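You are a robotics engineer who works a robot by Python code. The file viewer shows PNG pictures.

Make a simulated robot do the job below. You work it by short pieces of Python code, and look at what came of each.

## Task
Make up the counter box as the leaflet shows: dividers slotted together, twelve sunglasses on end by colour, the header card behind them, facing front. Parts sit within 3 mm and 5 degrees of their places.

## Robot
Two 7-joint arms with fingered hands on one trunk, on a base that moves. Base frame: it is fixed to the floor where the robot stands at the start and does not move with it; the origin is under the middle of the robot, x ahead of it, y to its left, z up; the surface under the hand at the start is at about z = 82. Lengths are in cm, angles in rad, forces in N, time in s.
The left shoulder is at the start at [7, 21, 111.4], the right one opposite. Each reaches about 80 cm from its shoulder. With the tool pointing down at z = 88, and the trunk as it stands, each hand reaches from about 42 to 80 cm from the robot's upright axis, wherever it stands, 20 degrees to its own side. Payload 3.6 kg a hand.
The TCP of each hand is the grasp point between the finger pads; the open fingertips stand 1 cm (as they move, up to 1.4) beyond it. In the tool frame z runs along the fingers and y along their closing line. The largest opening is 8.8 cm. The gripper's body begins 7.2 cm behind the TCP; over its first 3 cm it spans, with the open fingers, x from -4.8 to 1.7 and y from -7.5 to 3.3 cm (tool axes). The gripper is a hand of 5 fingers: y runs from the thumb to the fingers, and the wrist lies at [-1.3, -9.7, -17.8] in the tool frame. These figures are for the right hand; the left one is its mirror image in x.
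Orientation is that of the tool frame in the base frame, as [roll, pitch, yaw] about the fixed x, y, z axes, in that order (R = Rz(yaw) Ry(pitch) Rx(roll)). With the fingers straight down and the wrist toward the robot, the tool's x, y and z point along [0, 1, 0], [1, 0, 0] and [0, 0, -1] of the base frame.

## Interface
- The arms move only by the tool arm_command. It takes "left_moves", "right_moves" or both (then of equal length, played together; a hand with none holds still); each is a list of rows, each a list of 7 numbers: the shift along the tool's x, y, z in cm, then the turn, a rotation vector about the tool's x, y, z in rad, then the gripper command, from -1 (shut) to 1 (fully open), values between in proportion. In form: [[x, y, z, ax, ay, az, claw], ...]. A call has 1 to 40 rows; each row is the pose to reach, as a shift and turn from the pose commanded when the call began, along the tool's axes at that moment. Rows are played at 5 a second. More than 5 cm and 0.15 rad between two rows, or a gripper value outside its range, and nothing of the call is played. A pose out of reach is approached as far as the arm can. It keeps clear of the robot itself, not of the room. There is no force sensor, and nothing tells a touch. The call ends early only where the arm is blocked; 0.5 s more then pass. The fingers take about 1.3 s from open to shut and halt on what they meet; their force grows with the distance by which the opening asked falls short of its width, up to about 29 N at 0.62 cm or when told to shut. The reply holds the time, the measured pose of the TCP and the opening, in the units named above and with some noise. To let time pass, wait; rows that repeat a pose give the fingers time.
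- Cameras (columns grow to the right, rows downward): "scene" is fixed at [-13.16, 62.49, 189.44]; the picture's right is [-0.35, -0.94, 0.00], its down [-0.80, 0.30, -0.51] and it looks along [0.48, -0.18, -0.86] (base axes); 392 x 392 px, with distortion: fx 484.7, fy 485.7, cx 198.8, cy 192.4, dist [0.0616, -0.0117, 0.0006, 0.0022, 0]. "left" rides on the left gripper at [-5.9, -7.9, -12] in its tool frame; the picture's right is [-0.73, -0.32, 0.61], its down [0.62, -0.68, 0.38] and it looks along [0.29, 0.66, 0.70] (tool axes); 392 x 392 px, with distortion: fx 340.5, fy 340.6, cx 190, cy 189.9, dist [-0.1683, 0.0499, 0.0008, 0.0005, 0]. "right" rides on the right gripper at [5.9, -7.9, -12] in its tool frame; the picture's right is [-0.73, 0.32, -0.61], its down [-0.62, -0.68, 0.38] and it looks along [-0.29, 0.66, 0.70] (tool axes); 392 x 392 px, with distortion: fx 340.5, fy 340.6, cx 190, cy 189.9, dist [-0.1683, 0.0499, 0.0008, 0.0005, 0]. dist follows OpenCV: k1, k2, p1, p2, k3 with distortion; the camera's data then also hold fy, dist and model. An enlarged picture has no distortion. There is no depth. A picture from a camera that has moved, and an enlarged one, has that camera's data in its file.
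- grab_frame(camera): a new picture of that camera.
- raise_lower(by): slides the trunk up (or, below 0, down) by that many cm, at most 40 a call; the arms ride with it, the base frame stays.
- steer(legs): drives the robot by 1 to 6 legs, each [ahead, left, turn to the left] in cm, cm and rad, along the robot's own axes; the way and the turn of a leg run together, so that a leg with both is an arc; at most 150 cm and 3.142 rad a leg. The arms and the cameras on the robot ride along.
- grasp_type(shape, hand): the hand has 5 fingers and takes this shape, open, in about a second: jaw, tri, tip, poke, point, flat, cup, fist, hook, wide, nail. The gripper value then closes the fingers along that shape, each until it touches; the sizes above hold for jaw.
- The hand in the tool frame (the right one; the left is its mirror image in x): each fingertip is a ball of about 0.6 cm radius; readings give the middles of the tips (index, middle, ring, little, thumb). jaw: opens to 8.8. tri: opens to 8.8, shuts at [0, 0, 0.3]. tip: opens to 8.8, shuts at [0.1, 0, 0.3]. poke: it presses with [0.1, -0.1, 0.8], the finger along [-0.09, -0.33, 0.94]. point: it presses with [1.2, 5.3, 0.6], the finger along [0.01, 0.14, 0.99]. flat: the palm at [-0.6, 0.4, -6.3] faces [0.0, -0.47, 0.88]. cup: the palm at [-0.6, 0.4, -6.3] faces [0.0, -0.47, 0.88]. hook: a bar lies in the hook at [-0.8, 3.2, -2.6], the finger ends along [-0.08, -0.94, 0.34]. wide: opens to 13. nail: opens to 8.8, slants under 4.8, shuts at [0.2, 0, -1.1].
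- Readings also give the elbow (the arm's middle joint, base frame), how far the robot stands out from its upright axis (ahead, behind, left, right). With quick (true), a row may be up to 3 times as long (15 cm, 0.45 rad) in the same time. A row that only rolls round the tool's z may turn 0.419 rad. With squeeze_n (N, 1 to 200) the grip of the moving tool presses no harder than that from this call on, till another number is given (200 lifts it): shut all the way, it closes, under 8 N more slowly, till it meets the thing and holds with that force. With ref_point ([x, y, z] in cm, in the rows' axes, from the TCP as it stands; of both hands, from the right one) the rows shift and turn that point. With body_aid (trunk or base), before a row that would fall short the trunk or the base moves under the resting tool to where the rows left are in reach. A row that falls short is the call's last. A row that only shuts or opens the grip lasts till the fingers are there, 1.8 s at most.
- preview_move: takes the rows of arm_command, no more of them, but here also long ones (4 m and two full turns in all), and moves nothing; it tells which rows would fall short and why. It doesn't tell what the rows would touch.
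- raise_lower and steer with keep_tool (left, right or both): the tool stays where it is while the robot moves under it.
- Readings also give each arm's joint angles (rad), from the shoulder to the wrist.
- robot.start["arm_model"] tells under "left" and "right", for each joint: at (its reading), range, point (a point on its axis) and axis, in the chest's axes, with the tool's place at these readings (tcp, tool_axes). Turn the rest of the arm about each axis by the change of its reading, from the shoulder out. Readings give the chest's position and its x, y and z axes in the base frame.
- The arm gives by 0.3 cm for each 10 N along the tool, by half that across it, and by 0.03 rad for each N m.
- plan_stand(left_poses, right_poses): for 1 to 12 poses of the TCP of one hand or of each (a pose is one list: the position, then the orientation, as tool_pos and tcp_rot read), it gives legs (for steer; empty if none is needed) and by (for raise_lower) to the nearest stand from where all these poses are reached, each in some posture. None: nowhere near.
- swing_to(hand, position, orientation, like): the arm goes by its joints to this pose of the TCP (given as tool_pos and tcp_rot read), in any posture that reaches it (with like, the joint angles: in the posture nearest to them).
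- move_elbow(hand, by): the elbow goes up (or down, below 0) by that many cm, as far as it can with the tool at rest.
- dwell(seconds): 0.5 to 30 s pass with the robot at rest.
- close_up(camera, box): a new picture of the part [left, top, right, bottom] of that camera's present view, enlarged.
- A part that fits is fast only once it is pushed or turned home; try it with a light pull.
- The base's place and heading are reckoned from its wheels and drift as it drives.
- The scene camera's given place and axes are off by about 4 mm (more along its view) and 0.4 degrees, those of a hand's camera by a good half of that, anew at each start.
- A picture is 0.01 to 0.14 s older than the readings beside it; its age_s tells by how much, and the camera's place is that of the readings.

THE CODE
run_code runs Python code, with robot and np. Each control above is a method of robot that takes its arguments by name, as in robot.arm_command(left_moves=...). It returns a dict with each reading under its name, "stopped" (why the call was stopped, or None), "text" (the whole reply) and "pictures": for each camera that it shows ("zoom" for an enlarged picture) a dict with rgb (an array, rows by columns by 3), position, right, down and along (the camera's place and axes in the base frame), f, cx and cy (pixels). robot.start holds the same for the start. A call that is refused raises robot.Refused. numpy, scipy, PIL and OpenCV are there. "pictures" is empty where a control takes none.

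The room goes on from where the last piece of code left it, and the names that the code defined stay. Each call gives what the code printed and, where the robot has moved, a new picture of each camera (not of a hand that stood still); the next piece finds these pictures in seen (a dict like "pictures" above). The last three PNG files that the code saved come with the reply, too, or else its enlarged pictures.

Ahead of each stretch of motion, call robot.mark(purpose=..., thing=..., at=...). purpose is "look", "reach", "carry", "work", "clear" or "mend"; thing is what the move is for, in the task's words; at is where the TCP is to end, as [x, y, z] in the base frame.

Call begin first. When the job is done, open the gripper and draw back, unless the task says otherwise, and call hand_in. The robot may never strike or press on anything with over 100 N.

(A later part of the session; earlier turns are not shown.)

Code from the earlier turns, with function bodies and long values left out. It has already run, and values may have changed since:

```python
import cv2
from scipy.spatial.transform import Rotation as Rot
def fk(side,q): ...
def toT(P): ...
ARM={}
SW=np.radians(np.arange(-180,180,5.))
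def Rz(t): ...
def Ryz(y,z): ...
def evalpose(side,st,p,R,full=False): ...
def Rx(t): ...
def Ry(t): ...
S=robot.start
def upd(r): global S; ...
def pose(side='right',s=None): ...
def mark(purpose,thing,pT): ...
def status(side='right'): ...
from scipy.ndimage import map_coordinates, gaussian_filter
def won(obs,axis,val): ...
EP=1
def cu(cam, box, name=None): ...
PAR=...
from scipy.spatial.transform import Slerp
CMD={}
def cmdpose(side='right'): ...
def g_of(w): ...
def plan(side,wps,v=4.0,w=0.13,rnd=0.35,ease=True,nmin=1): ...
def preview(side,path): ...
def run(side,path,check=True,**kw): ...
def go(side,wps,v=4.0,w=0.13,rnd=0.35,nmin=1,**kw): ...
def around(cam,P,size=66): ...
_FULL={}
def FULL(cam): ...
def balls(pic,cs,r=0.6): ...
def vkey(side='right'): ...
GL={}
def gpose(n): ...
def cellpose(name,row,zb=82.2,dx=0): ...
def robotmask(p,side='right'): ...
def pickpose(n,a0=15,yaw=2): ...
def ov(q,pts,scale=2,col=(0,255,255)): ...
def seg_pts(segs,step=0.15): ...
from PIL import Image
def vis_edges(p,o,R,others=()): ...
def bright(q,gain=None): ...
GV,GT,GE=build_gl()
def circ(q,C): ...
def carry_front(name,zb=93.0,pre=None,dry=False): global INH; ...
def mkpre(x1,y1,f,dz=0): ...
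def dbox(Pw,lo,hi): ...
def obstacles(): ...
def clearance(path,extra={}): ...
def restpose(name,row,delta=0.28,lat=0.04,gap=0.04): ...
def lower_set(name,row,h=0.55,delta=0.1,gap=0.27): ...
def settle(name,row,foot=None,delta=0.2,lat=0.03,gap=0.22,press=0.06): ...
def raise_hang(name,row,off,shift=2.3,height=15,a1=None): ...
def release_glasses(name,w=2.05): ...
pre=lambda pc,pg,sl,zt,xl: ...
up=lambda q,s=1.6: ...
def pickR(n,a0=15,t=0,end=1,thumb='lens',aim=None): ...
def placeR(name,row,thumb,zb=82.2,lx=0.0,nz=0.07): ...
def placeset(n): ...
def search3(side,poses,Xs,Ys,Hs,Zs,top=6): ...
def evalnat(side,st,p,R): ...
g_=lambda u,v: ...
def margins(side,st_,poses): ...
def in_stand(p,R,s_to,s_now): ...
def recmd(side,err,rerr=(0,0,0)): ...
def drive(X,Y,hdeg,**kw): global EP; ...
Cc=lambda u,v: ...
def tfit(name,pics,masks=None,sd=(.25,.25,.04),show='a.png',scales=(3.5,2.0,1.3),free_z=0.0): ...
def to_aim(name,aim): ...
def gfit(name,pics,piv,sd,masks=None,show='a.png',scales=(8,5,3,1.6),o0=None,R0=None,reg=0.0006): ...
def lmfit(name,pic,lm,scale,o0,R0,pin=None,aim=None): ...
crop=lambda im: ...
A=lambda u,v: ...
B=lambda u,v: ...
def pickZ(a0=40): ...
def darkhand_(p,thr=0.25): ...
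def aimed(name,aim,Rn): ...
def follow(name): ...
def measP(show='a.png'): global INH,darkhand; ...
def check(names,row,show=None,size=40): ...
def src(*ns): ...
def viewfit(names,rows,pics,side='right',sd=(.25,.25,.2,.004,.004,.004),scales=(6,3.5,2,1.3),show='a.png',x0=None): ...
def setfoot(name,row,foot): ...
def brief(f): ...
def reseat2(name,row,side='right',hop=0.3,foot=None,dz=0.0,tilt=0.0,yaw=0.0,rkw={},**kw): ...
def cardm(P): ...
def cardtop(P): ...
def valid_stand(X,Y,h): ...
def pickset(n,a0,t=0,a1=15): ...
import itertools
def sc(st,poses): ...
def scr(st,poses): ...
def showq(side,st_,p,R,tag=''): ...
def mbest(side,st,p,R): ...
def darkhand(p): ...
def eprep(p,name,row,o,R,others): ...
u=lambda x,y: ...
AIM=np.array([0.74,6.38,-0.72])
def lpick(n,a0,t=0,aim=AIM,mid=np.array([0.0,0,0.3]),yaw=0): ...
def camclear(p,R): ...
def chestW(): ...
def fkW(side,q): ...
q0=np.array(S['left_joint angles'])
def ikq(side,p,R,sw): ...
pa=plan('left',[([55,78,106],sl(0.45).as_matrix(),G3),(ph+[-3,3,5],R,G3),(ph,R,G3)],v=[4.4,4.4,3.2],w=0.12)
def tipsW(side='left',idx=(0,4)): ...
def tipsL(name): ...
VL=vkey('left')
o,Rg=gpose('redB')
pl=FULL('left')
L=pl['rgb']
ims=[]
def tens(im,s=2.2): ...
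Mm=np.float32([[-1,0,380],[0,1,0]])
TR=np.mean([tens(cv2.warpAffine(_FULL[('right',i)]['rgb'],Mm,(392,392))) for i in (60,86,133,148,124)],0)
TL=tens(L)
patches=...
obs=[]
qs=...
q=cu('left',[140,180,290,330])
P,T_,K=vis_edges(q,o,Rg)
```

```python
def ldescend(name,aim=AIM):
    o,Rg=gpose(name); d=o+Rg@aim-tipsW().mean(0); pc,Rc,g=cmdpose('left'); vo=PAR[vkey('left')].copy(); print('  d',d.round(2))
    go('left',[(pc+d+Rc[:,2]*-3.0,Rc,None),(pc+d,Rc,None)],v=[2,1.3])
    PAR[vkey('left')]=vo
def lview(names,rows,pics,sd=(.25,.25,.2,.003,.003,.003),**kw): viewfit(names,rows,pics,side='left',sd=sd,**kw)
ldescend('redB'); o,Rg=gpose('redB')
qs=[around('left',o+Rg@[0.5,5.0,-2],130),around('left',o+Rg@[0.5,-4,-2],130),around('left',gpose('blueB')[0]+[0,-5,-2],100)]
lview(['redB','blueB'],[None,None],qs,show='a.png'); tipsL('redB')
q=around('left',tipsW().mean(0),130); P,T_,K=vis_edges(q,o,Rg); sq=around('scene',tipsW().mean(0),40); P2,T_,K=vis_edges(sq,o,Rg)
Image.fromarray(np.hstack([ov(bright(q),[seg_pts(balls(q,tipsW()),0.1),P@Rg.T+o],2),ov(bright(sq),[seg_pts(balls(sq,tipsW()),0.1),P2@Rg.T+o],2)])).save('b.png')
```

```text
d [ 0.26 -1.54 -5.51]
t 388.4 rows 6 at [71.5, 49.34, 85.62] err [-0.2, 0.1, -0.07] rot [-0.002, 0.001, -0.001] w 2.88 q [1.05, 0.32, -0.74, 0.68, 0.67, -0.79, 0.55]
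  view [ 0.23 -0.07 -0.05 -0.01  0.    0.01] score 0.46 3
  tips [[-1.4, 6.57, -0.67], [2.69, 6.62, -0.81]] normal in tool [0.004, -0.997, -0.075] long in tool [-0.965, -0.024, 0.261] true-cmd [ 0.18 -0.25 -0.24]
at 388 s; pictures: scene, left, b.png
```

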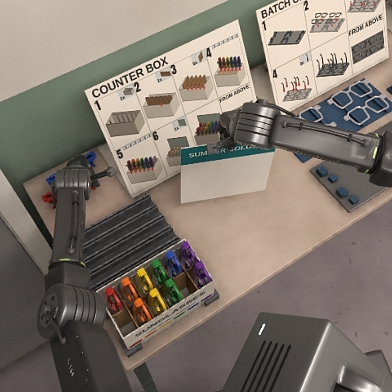

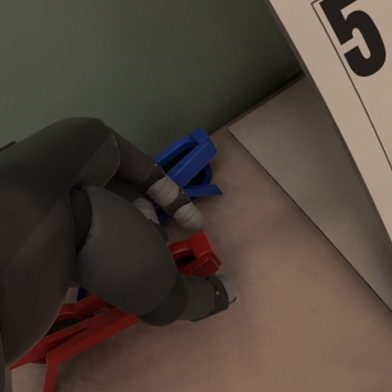

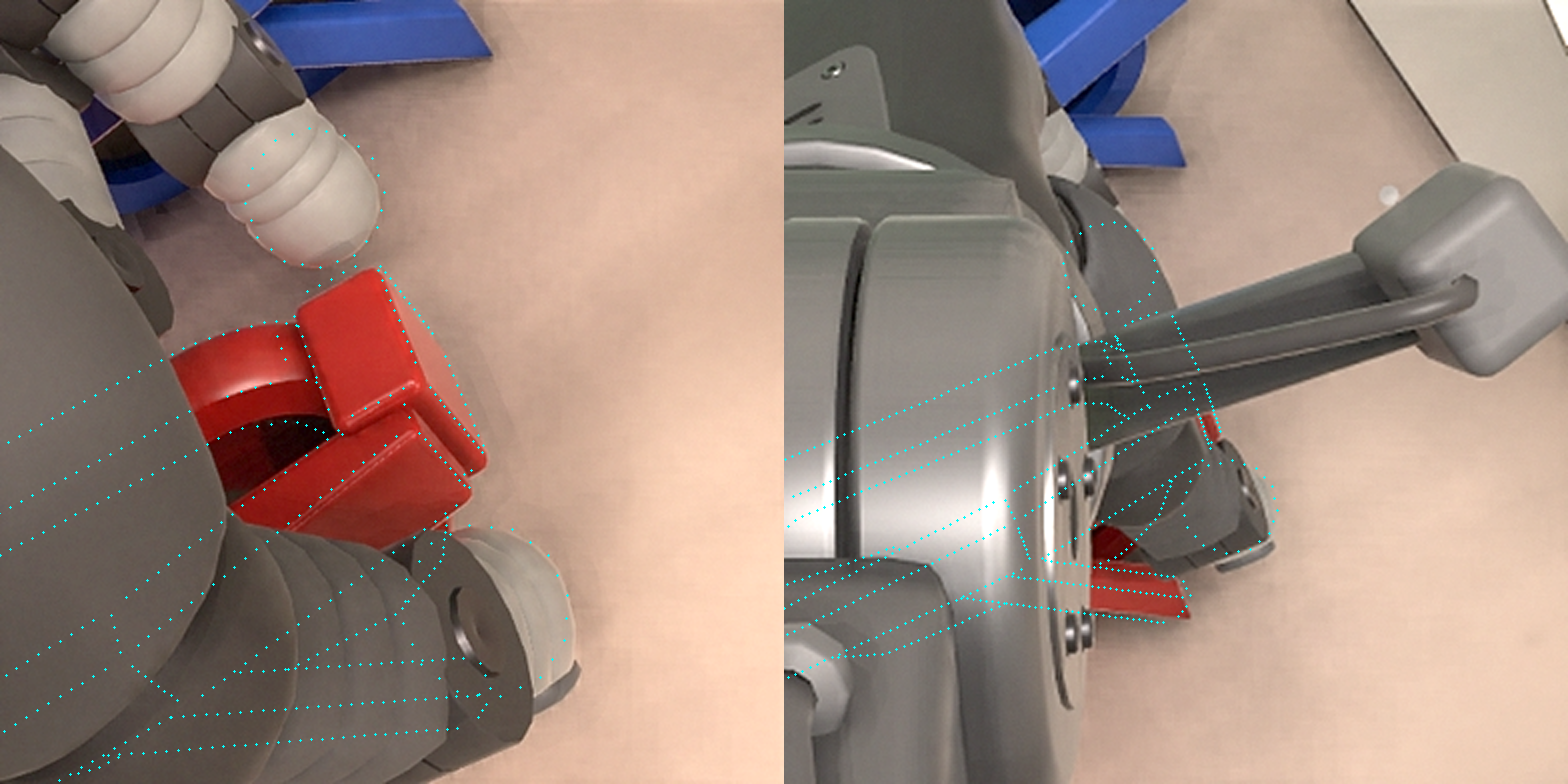

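```python
pc,Rc,g=cmdpose('left'); vo=PAR[vkey('left')].copy(); d=Rg@[0.06,-0.14,0]
p2,R2=lpick('redB',15,0); p0,R0=lpick('redB',-15,-4); R1=R2@R0.T@Rc; sl=Slerp([0,1],Rot.from_matrix([Rc,R1]))
run('left',[(pc+d,Rc,g),(pc+d,Rc,-1)],squeeze_n=1.5); PAR[vkey('left')]=vo
print(np.array(S['left_fingertips'])[[0,4]]); tipsL('redB')
q=around('left',tipsW().mean(0),130); P,T_,K=vis_edges(q,o,Rg); Image.fromarray(ov(bright(q),[seg_pts(balls(q,tipsW()),0.1),P@Rg.T+o],2)).save('b.png')
pc,Rc,g=cmdpose('left')
lift=plan('left',[(pc+Rg@[0,-0.8,4.5],sl(0.15).as_matrix(),None),(pc+Rg@[0.8,-2.3,9.5],sl(0.6).as_matrix(),None),(pc+Rg@[3,-3,15],R1,None)],v=[1.4,1.7,1.8]); print(len(lift),preview('left',lift))
```

```text
t 390.7 rows 2 at [71.38, 49.54, 85.57] err [-0.27, 0.15, -0.12] rot [-0.002, 0.001, -0.001] w 1.43 q [1.04, 0.32, -0.74, 0.69, 0.67, -0.79, 0.55]
[[ 0.03  1.11  0.33]
 [ 0.03 -1.58  0.18]]
  tips [[-0.43, 6.33, -0.69], [2.26, 6.35, -0.74]] normal in tool [0.004, -0.997, -0.075] long in tool [-0.965, -0.024, 0.261] true-cmd [ 0.11 -0.2  -0.29]
12 every row is in reach
at 391 s; pictures: scene, left, b.png
```

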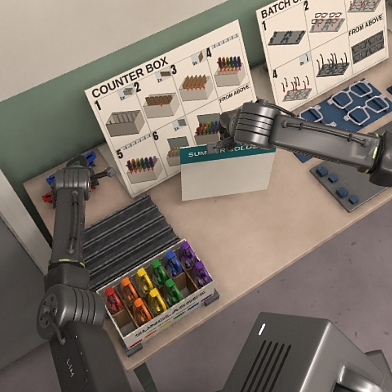

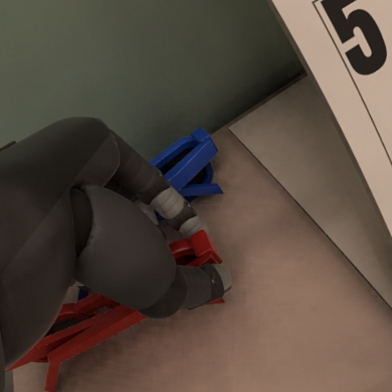

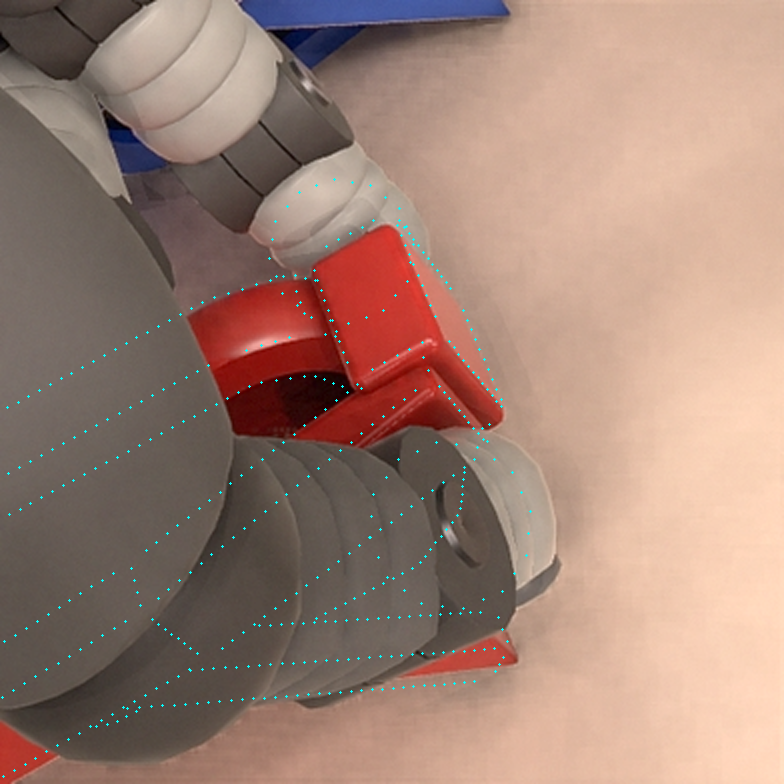

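```python
od,_=cellpose('redB','front'); mark('carry','red sunglasses',od+[-0.75,0.8,6.6])
run('left',lift); PAR[vkey('left')]=vo
print(np.array(S['left_fingertips'])[[0,4]])
pin=tipsW().mean(0); a=cu('left',[160,192,360,392]); b=around('scene',pin-[0,0,7],70)
Image.fromarray(np.hstack([up(bright(a),2),up(bright(b),2)])).save('a.png')
```

```text
t 393.6 rows 12 at [68.56, 52.74, 100.55] err [-0.42, 0.05, -0.14] rot [-0.0, -0.003, 0.0] w 0.00 q [1.35, 0.42, -1.09, 1.0, 0.58, -1.42, 0.63]
[[-0.07  0.37  0.44]
 [-0.03 -0.71  0.31]]
at 394 s; pictures: scene, left, a.png
```

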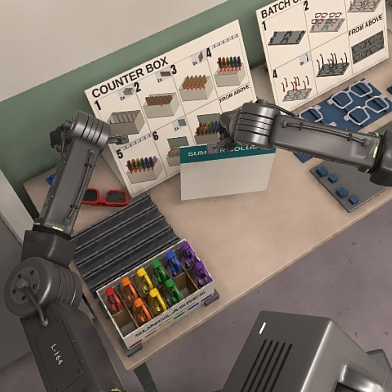

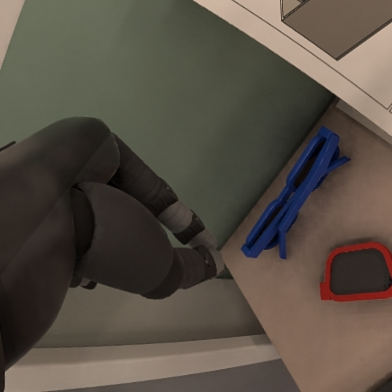

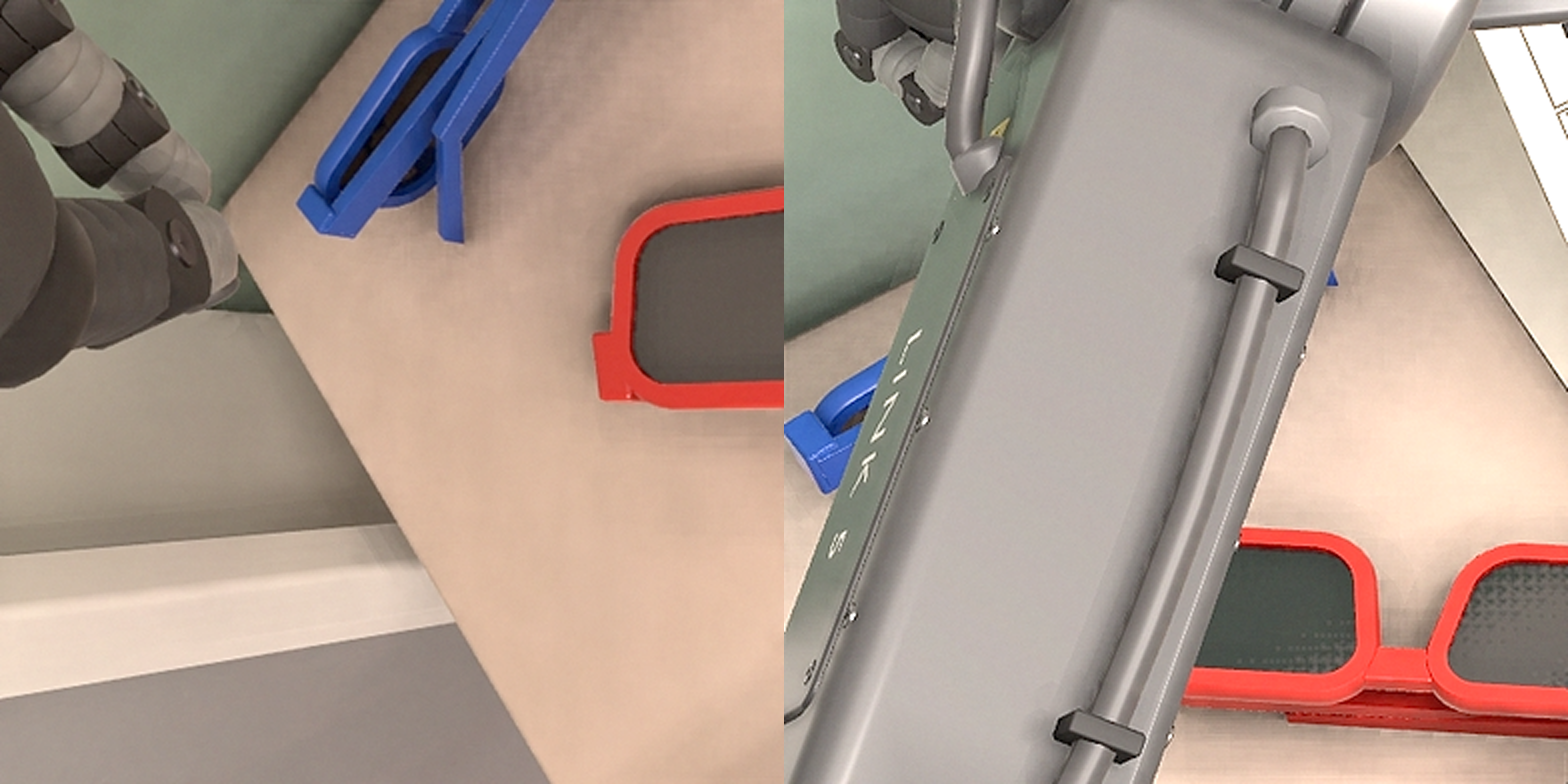

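```python
sq=cu('scene',[66,163,136,233]); lq=cu('left',[292,215,392,315])
Image.fromarray(np.hstack([up(bright(sq),2),up(bright(lq),2)])).save('a.png')
# resting attitude on the temples: lowest facet of the hull under the centre
from scipy.spatial import ConvexHull
H=ConvexHull(GV); com=np.array([0.85,0,-1.5]); fac=[]
for eq,s_ in zip(H.equations,H.simplices):
    if eq[0]>0.8:
        h=-(eq[:3]@com+eq[3]); pr=com+h*eq[:3]; A_=GV[s_]; lam=np.linalg.lstsq(np.vstack([A_.T,np.ones(3)]),np.r_[pr,1],rcond=None)[0]
        if lam.min()>-0.15: fac.append((round(h,2),eq[:3].round(3).tolist(),lam.round(2).tolist(),A_.round(2).tolist()))
for f in fac: print(f)
```

```text
(np.float64(1.39), [0.998, 0.051, -0.036], [0.14, 0.63, 0.24], [[1.86, 5.85, -3.7], [2.39, -2.7, -1.2], [2.04, 4.06, -1.25]])
at 394 s; pictures: a.png
```

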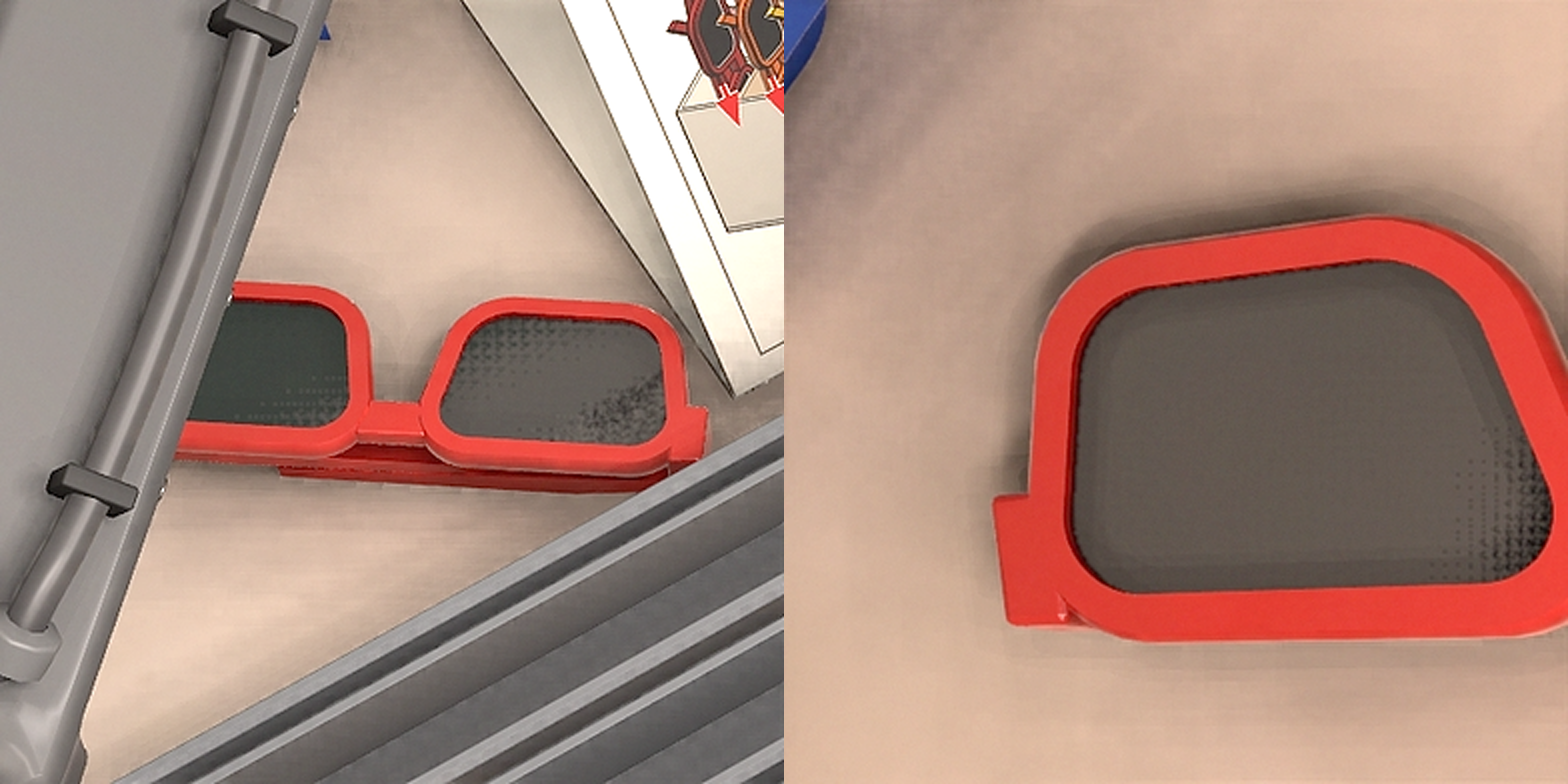

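```python
u2=lambda x,y:(np.array([x,y])+.5)/2-.5
a=won((sq,u2(390,403)),2,84.1); b=won((sq,u2(708,408)),2,83.8); print(a,b)
yg=(b-a)*[1,1,0]; yg/=np.linalg.norm(yg); ang=np.arctan2(yg[1],yg[0])-0.04
yg=np.array([np.cos(ang),np.sin(ang),0]); xg=np.array([0,0,-1.]); R0=np.c_[xg,yg,np.cross(xg,yg)]
nrm=np.array([0.998,0.051,-0.036]); R0=R0@Rot.align_vectors([[1,0,0]],[nrm])[0].as_matrix()
o0=a-R0@[0,0,-1.15]; o0[2]+=81.9-(GV@R0.T+o0)[:,2].min()
PAR[vkey('left')]=vo*np.array([1,1,1,0,0,0])
lview(['blueB'],[None],[around('left',gpose('blueB')[0]+[-1,0,-2],150)],show=None)
sq['_rm']=robotmask(sq,'left')
M=np.ones((392,392),bool); M[:,:125]=False
gfit('redB',[sq,lq],[0,0,-2],[.3,.3,.1,.03,.03,.04],masks=[M,None],o0=o0,R0=R0)
o,R=gpose('redB'); print((GV@R.T+o).min(0),(GV@R.T+o).max(0),'brow dir',R[:,2])
```

```text
[65.95 50.36 84.1 ] [62.08 44.44 83.8 ]
  view [ 0.01 -0.08  0.03 -0.   -0.    0.  ] score 0.54 1
  redB [64.99 50.89 84.21] normal [ 0.    0.04 -1.  ] long [-0.6  -0.8  -0.03] score 0.59
[60.82 44.05 81.88] [71.55 56.52 84.44] brow dir [-0.8   0.6   0.02]
at 394 s; pictures: a.png
```

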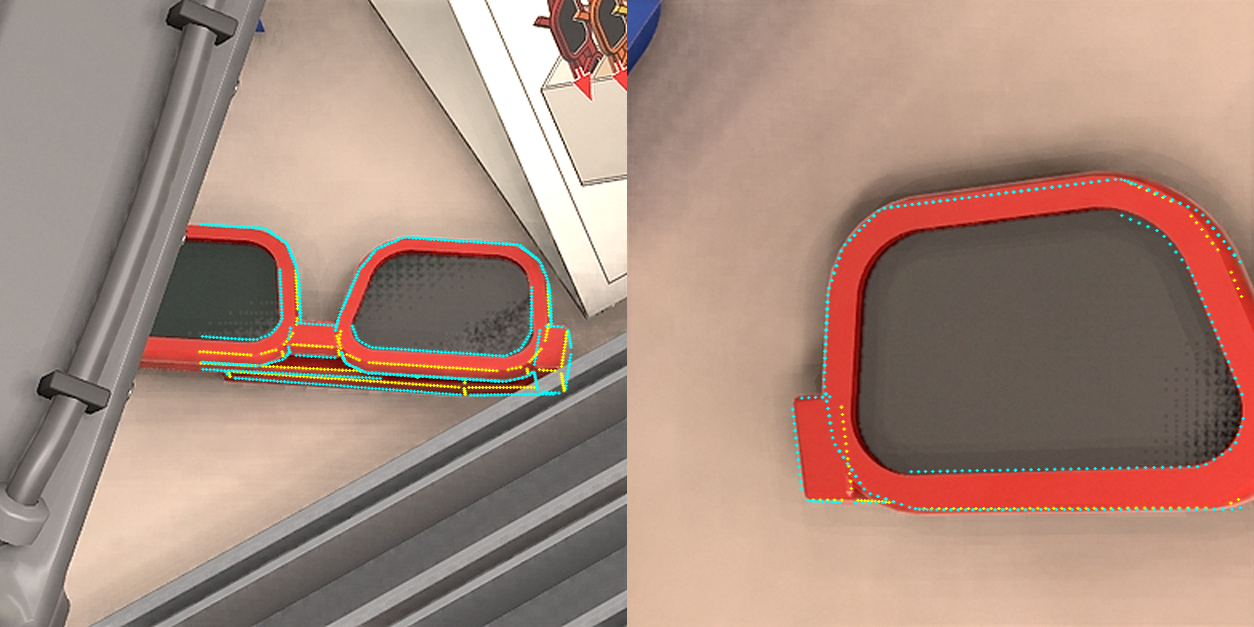

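```python
MIDAIM=np.array([1.12,0.0,-0.72])
def redgrip(yg=-3.2,a=0,t=0):
    o,R=gpose('redB'); Rt=Ryz(-R[:,2],R[:,0])@Ry(np.radians(a))@Rx(np.radians(t)); return o+R@[0.42,yg,-2.0]-Rt@[0,0,0.3],Rt
res=[]
for X,Y,h in itertools.product((-7,-5,-3,-1,1),range(45,60,2),(-35,-30,-25,-20,-15)):
    if np.hypot(X-29,Y-61)<33: continue
    st=(X,Y,np.radians(h),118.4)
    r_=evalpose('left',st,*lpick('blueB',-12,-4,aim=MIDAIM),True)
    if r_==-1: continue
    res.append((round(float(r_[0][0,0,3]),2),round(float(mbest('left',st,*redgrip())),2),X,Y,h,round(float(np.hypot(X+7,Y-53)),1),round(float(np.hypot(X-29,Y-61)),1)))
for r in sorted([r for r in res if r[0]>0.5],key=lambda r:r[5])[:12]: print(r)
print(GV[96:120].round(2).tolist())
print(GV[120:].round(2).tolist())
```

```text
(0.61, 0.81, -7, 53, -35, 0.0, 36.9)
(0.66, 0.83, -7, 51, -35, 2.0, 37.4)
(0.55, 0.8, -7, 55, -35, 2.0, 36.5)
(0.85, 0.8, -5, 53, -35, 2.0, 34.9)
(0.68, 0.8, -5, 53, -30, 2.0, 34.9)
(0.88, 0.82, -5, 51, -35, 2.8, 35.4)
(0.73, 0.81, -5, 51, -30, 2.8, 35.4)
(0.81, 0.79, -5, 55, -35, 2.8, 34.5)
(0.62, 0.79, -5, 55, -30, 2.8, 34.5)
(0.69, 0.85, -7, 49, -35, 4.0, 37.9)
(0.9, 0.84, -5, 49, -35, 4.5, 36.1)
(0.76, 0.81, -5, 49, -30, 4.5, 36.1)
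[[0.27, 5.98, -1.2], [0.27, 5.76, -0.62], [0.27, 5.37, -0.37], [0.27, 1.61, -0.37], [0.27, 1.2, -0.6], [0.27, 0.98, -1.07], [0.27, 1.32, -2.75], [0.27, 1.59, -3.28], [0.27, 2.07, -3.59], [0.27, 5.27, -3.58], [0.27, 5.57, -3.33], [0.27, 5.79, -2.7], [0.58, 5.98, -1.2], [0.58, 5.76, -0.62], [0.58, 5.37, -0.37], [0.58, 1.61, -0.37], [0.58, 1.2, -0.6], [0.58, 0.98, -1.07], [0.58, 1.32, -2.75], [0.58, 1.59, -3.28], [0.58, 2.07, -3.59], [0.58, 5.27, -3.58], [0.58, 5.57, -3.33], [0.58, 5.79, -2.7]]
[[0.0, -6.21, 0.0], [0.0, -6.21, -1.42], [0.0, -6.97, 0.0], [0.0, -6.97, -1.42], [1.23, -6.21, 0.0], [1.23, -6.21, -1.42], [1.23, -6.97, 0.0], [1.23, -6.97, -1.42], [0.0, -6.44, -1.62], [0.0, -6.21, -2.91], [0.0, -5.9, -3.53], [0.0, -5.25, -4.03], [0.0, -1.97, -4.04], [0.0, -1.27, -3.59], [0.0, -0.9, -2.86], [0.0, -0.58, -1.31], [0.0, -0.55, -0.8], [0.0, -0.85, -0.15], [0.0, -1.5, 0.12], [0.0, -5.35, 0.12], [0.0, -6.0, -0.1], [0.0, -6.4, -0.8], [0.58, -6.44, -1.62], [0.58, -6.21, -2.91], [0.58, -5.9, -3.53], [0.58, -5.25, -4.03], [0.58, -1.97, -4.04], [0.58, -1.27, -3.59], [0.58, -0.9, -2.86], [0.58, -0.58, -1.31], [0.58, -0.55, -0.8], [0.58, -0.85, -0.15], [0.58, -1.5, 0.12], [0.58, -5.35, 0.12], [0.58, -6.0, -0.1], [0.58, -6.4, -0.8], [0.0, -5.98, -1.2], [0.0, -5.76, -0.62], [0.0, -5.37, -0.37], [0.0, -1.61, -0.37], [0.0, -1.2, -0.6], [0.0, -0.98, -1.07], [0.0, -1.32, -2.75], [0.0, -1.59, -3.28], [0.0, -2.07, -3.59], [0.0, -5.27, -3.58], [0.0, -5.57, -3.33], [0.0, -5.79, -2.7], [0.27, -5.98, -1.2], [0.27, -5.76, -0.62], [0.27, -5.37, -0.37], [0.27, -1.61, -0.37], [0.27, -1.2, -0.6], [0.27, -0.98, -1.07], [0.27, -1.32, -2.75], [0.27, -1.59, -3.28], [0.27, -2.07, -3.59], [0.27, -5.27, -3.58], [0.27, -5.57, -3.33], [0.27, -5.79, -2.7], [0.58, -5.98, -1.2], [0.58, -5.76, -0.62], [0.58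, -5.37, -0.37], [0.58, -1.61, -0.37], [0.58, -1.2, -0.6], [0.58, -0.98, -1.07], [0.58, -1.32, -2.75], [0.58, -1.59, -3.28], [0.58, -2.07, -3.59], [0.58, -5.27, -3.58], [0.58, -5.57, -3.33], [0.58, -5.79, -2.7], [0.0, -0.7, -0.3], [0.0, -0.7, -1.0], [0.0, 0.7, -0.3], [0.0, 0.7, -1.0], [0.58, -0.7, -0.3], [0.58, -0.7, -1.0], [0.58, 0.7, -0.3], [0.58, 0.7, -1.0]]
at 394 s; pictures: none, as the robot has not moved
```

```python
SB=(-5.5,53,np.radians(-33),118.4); SF=(-8.2,58.8,0,132.4); blue0=PAR['blueB'].copy()
res=[]
for cx,cy,psi in itertools.product((38,42,46,50,54),(22,26,30,33),range(-90,-181,-15)):
    PAR['_b']=np.r_[cx,cy,85.85,0,0,np.radians(psi+180)]; o,R=gpose('_b'); W=GV@R.T+o
    pl=lpick('_b',-12,-4,aim=MIDAIM); ml=min(mbest('left',SB,*pl),mbest('left',SB,pl[0]+[0,0,6],pl[1]))
    pr=pickpose('_b',15); mr=min(mbest('right',SF,*pr),mbest('right',SF,pr[0]+[0,0,15],pr[1]))
    res.append((round(float(min(ml,mr)),2),round(float(ml),2),round(float(mr),2),cx,cy,psi,W.min(0)[:2].round(0).tolist(),W.max(0)[:2].round(0).tolist()))
res.sort(reverse=True)
for r in res[:22]: print(r)
print({k:(PAR[k][:3].round(0).tolist()) for k in GL if k in PAR and False}, {k:np.round(v,1).tolist() for k,v in GL.items()})
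```

```text
(0.67, 0.75, 0.67, 46, 33, -90, [39.0, 33.0], [53.0, 35.0])
(0.67, 0.75, 0.67, 46, 30, -90, [39.0, 30.0], [53.0, 32.0])
(0.67, 0.67, 0.67, 50, 33, -90, [43.0, 33.0], [57.0, 35.0])
(0.66, 0.75, 0.66, 42, 30, -90, [35.0, 30.0], [49.0, 32.0])
(0.62, 0.75, 0.62, 42, 26, -90, [35.0, 26.0], [49.0, 28.0])
(0.62, 0.67, 0.62, 50, 30, -90, [43.0, 30.0], [57.0, 32.0])
(0.61, 0.75, 0.61, 42, 33, -90, [35.0, 33.0], [49.0, 35.0])
(0.61, 0.63, 0.61, 42, 26, -105, [35.0, 24.0], [49.0, 29.0])
(0.6, 0.79, 0.6, 38, 26, -90, [31.0, 26.0], [45.0, 28.0])
(0.6, 0.6, 0.7, 42, 22, -105, [35.0, 20.0], [49.0, 25.0])
(0.59, 0.75, 0.59, 46, 26, -90, [39.0, 26.0], [53.0, 28.0])
(0.57, 0.7, 0.57, 38, 22, -105, [31.0, 20.0], [45.0, 25.0])
(0.57, 0.57, 0.58, 54, 33, -90, [47.0, 33.0], [61.0, 35.0])
(0.55, 0.79, 0.55, 38, 22, -90, [31.0, 22.0], [45.0, 24.0])
(0.54, 0.64, 0.54, 42, 30, -105, [35.0, 28.0], [49.0, 33.0])
(0.54, 0.54, 0.69, 46, 30, -105, [39.0, 28.0], [53.0, 33.0])
(0.54, 0.54, 0.65, 46, 33, -105, [39.0, 31.0], [53.0, 36.0])
(0.53, 0.76, 0.53, 42, 22, -90, [35.0, 22.0], [49.0, 24.0])
(0.53, 0.66, 0.53, 50, 26, -90, [43.0, 26.0], [57.0, 28.0])
(0.53, 0.56, 0.53, 54, 30, -90, [47.0, 30.0], [61.0, 32.0])
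(0.52, 0.69, 0.52, 38, 30, -90, [31.0, 30.0], [45.0, 32.0])
(0.52, 0.52, 0.74, 46, 26, -105, [39.0, 24.0], [53.0, 29.0])
{} {'red1': [52.8, 9.6, -0.1], 'orange2': [45.9, 9.9, 0.1], 'purple2': [41.0, 10.3, -0.0], 'green2': [31.8, 12.0, 0.1], 'orange1': [30.4, 27.6, -0.0], 'yellow2': [40.4, 26.4, -0.2], 'green1': [47.4, 28.8, 0.0], 'yellow1': [51.8, 28.7, 0.0], 'blue1': [57.2, 29.7, -0.1], 'blueB': [78.4, 52.5, -3.0], 'redB': [73.0, 55.5, 3.0]}
at 394 s; pictures: none, as the robot has not moved
```

```python
def chest_at(st): return np.array([st[0],st[1],st[3]]),Rz(st[2])
def simarm(side,path,q0,st=None,sub=4):
    c,A=chestW() if st is None else chest_at(st); q=np.array(q0,float); rng=ARM[side]['rng']; out=[]
    pp,Rp,_,_=fk(side,q); pp=c+A@pp; Rp=A@Rp
    for p,R,_ in path:
        sl=Slerp([0,1],Rot.from_matrix([Rp,R])); n=max(sub,int(np.linalg.norm(p-pp)/1.0),int(Rot.from_matrix(R@Rp.T).magnitude()/0.04))
        for f in np.arange(1,n+1)/n:
            pd=A.T@(pp+f*(p-pp)-c); Rd=A.T@sl(f).as_matrix()
            for it in range(4):
                x,Rx_,pts,axs=fk(side,q); e=np.r_[(pd-x)/30,Rot.from_matrix(Rd@Rx_.T).as_rotvec()]; J=np.vstack([np.cross(axs,x-pts).T/30,axs.T]); free=np.ones(7)
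                for k in range(3):
                    Jf=J*free; dq=Jf.T@np.linalg.solve(Jf@Jf.T+1e-5*np.eye(6),e); hit=((q+dq<rng[:,0])|(q+dq>rng[:,1]))&(free>0)
                    if not hit.any(): break
                    free[hit]=0
                q=np.clip(q+dq,rng[:,0],rng[:,1])
        x,_,pts,_=fk(side,q); out.append((q.copy(),c+A@pts[3],c+A@pts[5],np.linalg.norm(c+A@x-p))); pp,Rp=p,R
    return out
def armclear(E,W,lo=(30,40.6,82),hi=(41.9,62.5,96.2)):
    P=E+np.linspace(0,1,15)[:,None]*(W-E); d=np.linalg.norm(np.maximum(np.maximum(np.array(lo)-P,P-np.array(hi)),0),axis=1); return round(float((d-np.linspace(6.5,4.5,15)).min()),1)
print('check',simarm('left',pa,q0)[-1][0].round(2),'was',[1.06,0.42,-0.73,0.89,0.69,-0.95,0.59]); print('check',simarm('left',lift,[1.04,0.32,-0.74,0.69,0.67,-0.79,0.55])[-1][0].round(2),'was',S['left_joint angles'])
PAR['_b']=np.r_[48,28.5,85.85,0,0,np.pi/2]; pS,RS=lpick('_b',-12,-4,aim=MIDAIM); pB,RB=lpick('blueB',-12,-4,aim=MIDAIM); pG,RG=redgrip()
slb=Slerp([0,1],Rot.from_matrix([RB,RS]))
seq=[(pB+[-6,1,9],RB,0),(pB,RB,0),(pB+[-1,0,7],RB,0),(np.array([64,50,95.]),slb(0.3).as_matrix(),0),(np.array([54,40,95.]),slb(0.7).as_matrix(),0),(pS+[0,0,5],RS,0),(pS,RS,0),(pS+[0,0,8],RS,0),(pG+[0,0,7],RG,0),(pG,RG,0)]
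for (p_,_,_),(q_,E,W,e) in zip(seq,simarm('left',seq,S['left_joint angles'],SB)): print(p_.round(0),q_.round(2),E.round(0),W.round(0),round(e,2),'clear',armclear(E,W))
```

```text
check [ 1.08  0.42 -0.79  0.85  0.73 -0.91  0.6 ] was [1.06, 0.42, -0.73, 0.89, 0.69, -0.95, 0.59]
check [ 1.35  0.4  -1.06  0.96  0.56 -1.41  0.6 ] was [1.349, 0.417, -1.093, 1.0, 0.585, -1.421, 0.63]
[71. 53. 94.] [ 0.96  0.95 -0.86  1.37  0.69 -1.13  1.11] [ 39.  77. 109.] [ 60.  57. 111.] 0.0 clear 10.2
[77. 52. 85.] [ 1.02  0.66 -0.91  0.73  0.7  -0.79  0.88] [ 40.  69. 107.] [ 66.  56. 102.] 0.0 clear 4.7
[76. 52. 92.] [ 1.06  0.78 -0.89  0.99  0.7  -0.99  0.94] [ 40.  72. 109.] [ 65.  56. 109.] 0.0 clear 8.3
[64. 50. 95.] [ 0.88  1.09 -0.86  1.61  1.   -0.97  0.72] [ 37.  81. 110.] [ 56.  59. 111.] 0.0 clear 11.4
[54. 40. 95.] [ 0.93  0.94 -0.91  1.66  1.35 -0.99  0.13] [ 39.  77. 108.] [ 53.  52. 111.] 0.0 clear 8.6
[48. 30. 90.] [ 1.    0.59 -1.    1.35  1.53 -1.08 -0.41] [ 39.  66. 105.] [ 53.  41. 107.] 0.0 clear 3.0
[48. 30. 85.] [ 0.93  0.55 -1.01  1.27  1.52 -1.01 -0.5 ] [ 38.  66. 103.] [ 53.  41. 102.] 0.0 clear 0.7
[48. 30. 93.] [ 1.04  0.6  -0.98  1.39  1.53 -1.13 -0.36] [ 40.  67. 106.] [ 53.  41. 110.] 0.0 clear 4.4
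[69. 52. 91.] [ 1.01  0.96 -0.97  1.28  1.1  -0.98  0.19] [ 39.  77. 109.] [ 61.  58. 109.] 0.0 clear 10.5
[69. 52. 84.] [ 0.91  0.9  -1.    1.17  1.08 -0.83  0.16] [ 39.  76. 107.] [ 61.  58. 102.] 0.0 clear 6.7
at 394 s; pictures: none, as the robot has not moved
```

```python
pI=pB+[-6,1,9]
r_=evalpose('left',SB,pI,RB,True)
for sw in (60,75,90):
    i=np.abs(np.degrees(SW)-sw).argmin(); qi=r_[0][0,i]; print('sw',sw,qi.round(2),r_[1][i].round(0))
    print('   ',[(armclear(E,W),int(E[2]),round(float(np.minimum(q_-ARM['left']['rng'][:,0],ARM['left']['rng'][:,1]-q_).min()),2)) for q_,E,W,e in simarm('left',seq,qi,SB)])
pc,Rc,g=cmdpose('left'); G4=g_of(3.7)
pth=plan('left',[(pI,RB,G4)],v=2.5,w=0.12); print(len(pth),preview('left',pth),camclear(pI,RB),camclear(pB,RB),camclear(pB-6*RB[:,2],RB))
```

```text
sw 60 [ 0.84  0.88 -0.64  1.37  0.6  -1.19  1.02] [ 38.  76. 106.]
    [(8.4, 106, 0.22), (3.5, 105, 0.59), (6.6, 106, 0.37), (9.9, 106, 0.35), (6.7, 105, 0.32), (1.1, 103, 0.24), (-0.9, 101, 0.31), (2.3, 104, 0.19), (9.0, 107, 0.35), (5.4, 104, 0.51)]
sw 75 [ 1.04  0.99 -1.01  1.37  0.74 -1.08  1.16] [ 39.  78. 110.]
    [(11.2, 110, 0.33), (5.4, 107, 0.66), (9.3, 109, 0.46), (12.0, 111, 0.5), (9.5, 109, 0.49), (4.2, 106, 0.39), (1.7, 104, 0.45), (5.7, 107, 0.34), (11.3, 110, 0.48), (7.4, 108, 0.63)]
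sw 90 [ 1.33  1.04 -1.46  1.37  0.87 -0.96  1.3 ] [ 40.  78. 115.]
    [(13.6, 114, 0.45), (7.5, 110, 0.7), (12.1, 113, 0.58), (13.6, 115, 0.63), (12.0, 114, 0.67), (7.7, 110, 0.55), (4.4, 108, 0.61), (9.4, 111, 0.51), (13.4, 114, 0.63), (9.3, 111, 0.78)]
6 every row is in reach (array([ 62.9,  49.3, 107.1]), 14.1) (array([68.9, 48.3, 98.1]), 5.77) (array([ 68.4,  49.5, 104. ]), 8.9)
at 394 s; pictures: scene
```

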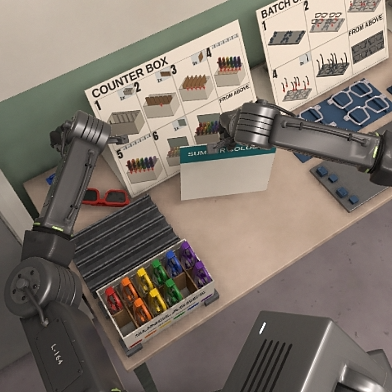

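```python
mark('reach','blue sunglasses',pB); run('left',pth)
drive(-5.5,53,-33,keep_tool='left'); status('left'); status('right')
e=pose('left')[0]-CMD['left'][0]
upd(robot.move_elbow(hand='left',by=float(round(116-toT(S['left_elbow'])[2],1)))); status('left'); print(e,pose('left')[0]-CMD['left'][0])
```

```text
t 395.9 rows 6 at [70.97, 53.7, 94.38] err [-0.36, 0.25, -0.04] rot [-0.004, 0.004, 0.003] w 3.52 q [1.15, 0.53, -0.96, 1.04, 0.64, -1.08, 0.96]
  leg [ 1.31  0.67 -0.23]
  stand [ -5.83  53.03  -0.58 118.44] stopped None
t 398.5 left T [71.22 53.79 94.57] y [0.992, 0.106, 0.067] z [0.087, -0.2, -0.976] w 3.52 q [ 0.95  0.98 -0.87  1.42  0.69 -1.13  1.14] E [ 39.  78. 109.] stand [ -5.83  53.03  -0.58 118.44]
t 398.5 right T [ 42.08  13.19 106.99] y [0.843, -0.537, 0.005] z [0.002, -0.005, -1.0] w 0.0 q [ 1.72  0.49 -1.58  1.56  1.12 -1.32  1.12] E [  6.   6. 122.] stand [ -5.83  53.03  -0.58 118.44]
t 399.8 left T [71.24 53.77 94.59] y [0.991, 0.109, 0.072] z [0.093, -0.202, -0.975] w 3.52 q [ 1.42  1.07 -1.57  1.42  0.89 -0.95  1.35] E [ 40.  79. 116.] stand [ -5.84  53.03  -0.58 118.04]
[-0.3   0.32 -0.04] [-0.28  0.31 -0.02]
at 400 s; pictures: scene, right, left
```

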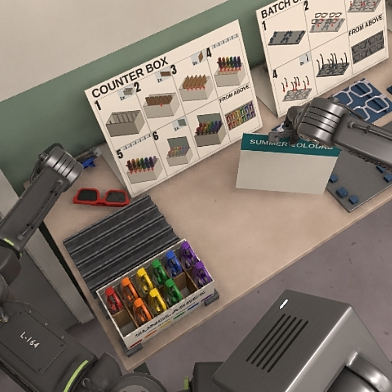

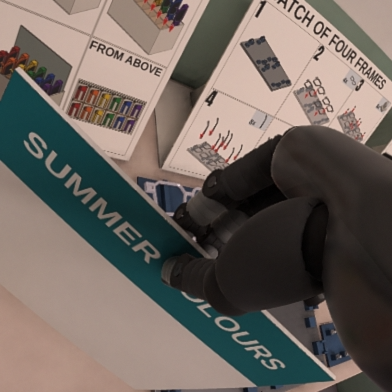

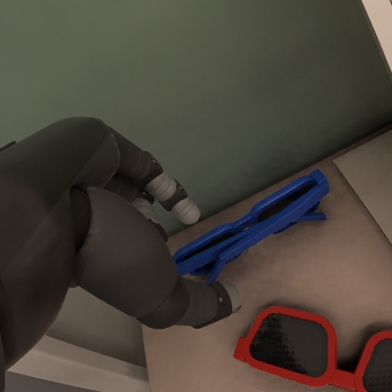

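```python
o,R=gpose('redB'); sq=around('scene',o+R@[1,0,-2],72); gfit('redB',[sq],[0,0,-2],[.15,.15,.02,.005,.005,.02],show='b.png',scales=(4,2.5,1.5))
VL=vkey('left'); PAR[VL]=np.zeros(6)
qs=[around('left',gpose('blueB')[0]+[-1,-1,-2],160),cu('left',[232,270,354,392])]
lview(['blueB','redB'],[None,None],qs,sd=(.5,.5,.3,.003,.003,.003),scales=(10,6,3.5,2,1.3)); tipsL('blueB')
PAR['d%d'%EP][:3]+=PAR[VL][:3]; PAR[VL][:3]=0; print(PAR['d%d'%EP]); tipsL('blueB')
```

```text
redB [64.96 50.94 84.21] normal [ 0.    0.04 -1.  ] long [-0.59 -0.81 -0.03] score 0.63
  view [ 0.08 -0.33 -0.07  0.   -0.    0.  ] score 0.38 3
  tips [[4.7, -1.65, 8.42], [9.56, -1.5, 8.15]] normal in tool [0.003, -0.997, -0.078] long in tool [-0.978, -0.019, 0.208] true-cmd [-0.16  0.01 -0.06]
[-0.02 -0.36 -0.17  0.  ]
  tips [[4.7, -1.65, 8.42], [9.56, -1.5, 8.15]] normal in tool [0.003, -0.997, -0.078] long in tool [-0.978, -0.019, 0.208] true-cmd [-0.24  0.34  0.02]
at 400 s; pictures: b.png, a.png
```

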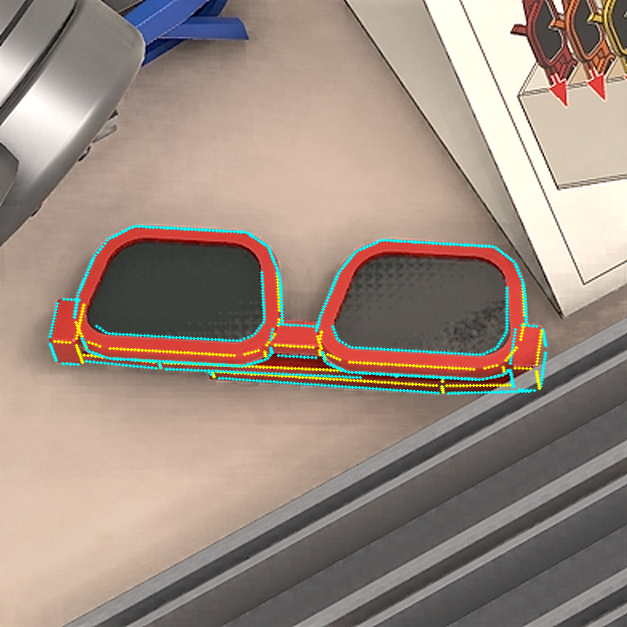

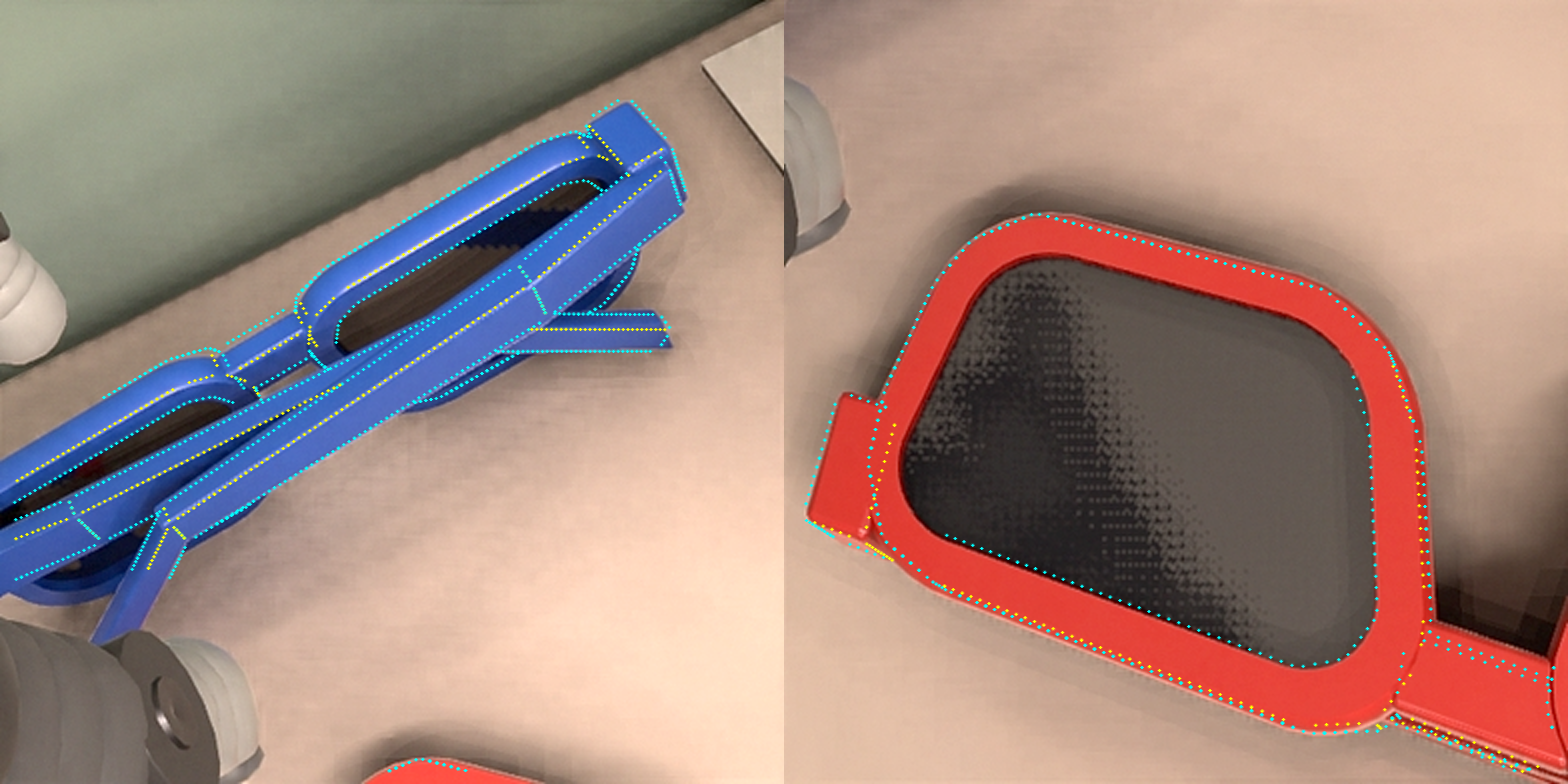

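```python
print('wall',won((qs[0],u2(400,184)),2,81.9).round(1),won((qs[0],u2(100,336)),2,81.9).round(1))
print(GV[8:48][GV[8:48,0]>1.9].round(2).tolist())
o,Rg=gpose('blueB'); d=o+Rg@MIDAIM-tipsW().mean(0); pc,Rc,g=cmdpose('left'); print(d.round(2))
pth=plan('left',[(pc+d-Rc[:,2]*4.2+[-0.3,0,0],Rc,None),(pc+d-Rc[:,2]*1.8,Rc,None),(pc+d,Rc,None)],v=[2.2,1.6,1.1],rnd=0.3); print(np.array([p for p,_,_ in pth]).round(1).tolist(),preview('left',pth))
```

```text
wall [82.8 49.3 81.9] [82.8 56.1 81.9]
[[2.04, 4.06, -0.2], [2.04, 4.06, -1.25], [2.03, -2.7, -0.48], [2.03, -2.7, -1.2], [2.39, -2.7, -0.48], [2.39, -2.7, -1.2], [2.03, -2.7, -0.48], [2.03, -2.7, -1.2], [2.03, -5.85, -3.7], [2.03, -5.5, -4.08], [2.39, -2.7, -0.48], [2.39, -2.7, -1.2], [2.39, -5.85, -3.7], [2.39, -5.5, -4.08]]
[ 6.13 -1.01 -9.  ]
[[72.1, 53.1, 93.9], [73.7, 53.0, 92.5], [75.2, 53.0, 91.1], [76.7, 52.9, 89.7], [77.2, 52.7, 88.2], [77.5, 52.4, 86.9], [77.6, 52.2, 85.8], [77.6, 52.1, 85.4]] every row is in reach
at 400 s; pictures: scene
```

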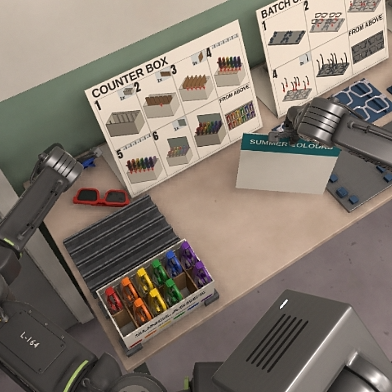

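```python
vo=PAR[vkey('left')].copy(); run('left',pth); PAR[vkey('left')]=vo
qs=[around('left',o+Rg@[0.5,3.5,-2],150),cu('left',[200,290,302,392])]
lview(['blueB','redB'],[None,None],qs,show=None); tipsL('blueB')
q=around('left',tipsW().mean(0),170); P,T_,K=vis_edges(q,o,Rg); Image.fromarray(ov(bright(q),[seg_pts(balls(q,tipsW()),0.1),P@Rg.T+o],2.2)).save('b.png')
```

```text
t 402.6 rows 8 at [77.22, 52.26, 85.35] err [-0.41, 0.16, -0.09] rot [-0.004, 0.004, 0.002] w 3.52 q [1.25, 0.76, -1.56, 0.81, 1.0, -0.65, 1.13]
  view [-0.08  0.04  0.13 -0.   -0.    0.  ] score 0.22 2
  tips [[-1.12, -0.0, -0.5], [3.74, 0.15, -0.77]] normal in tool [0.003, -0.997, -0.077] long in tool [-0.978, -0.019, 0.208] true-cmd [-0.43  0.25  0.1 ]
at 403 s; pictures: scene, left, b.png
```

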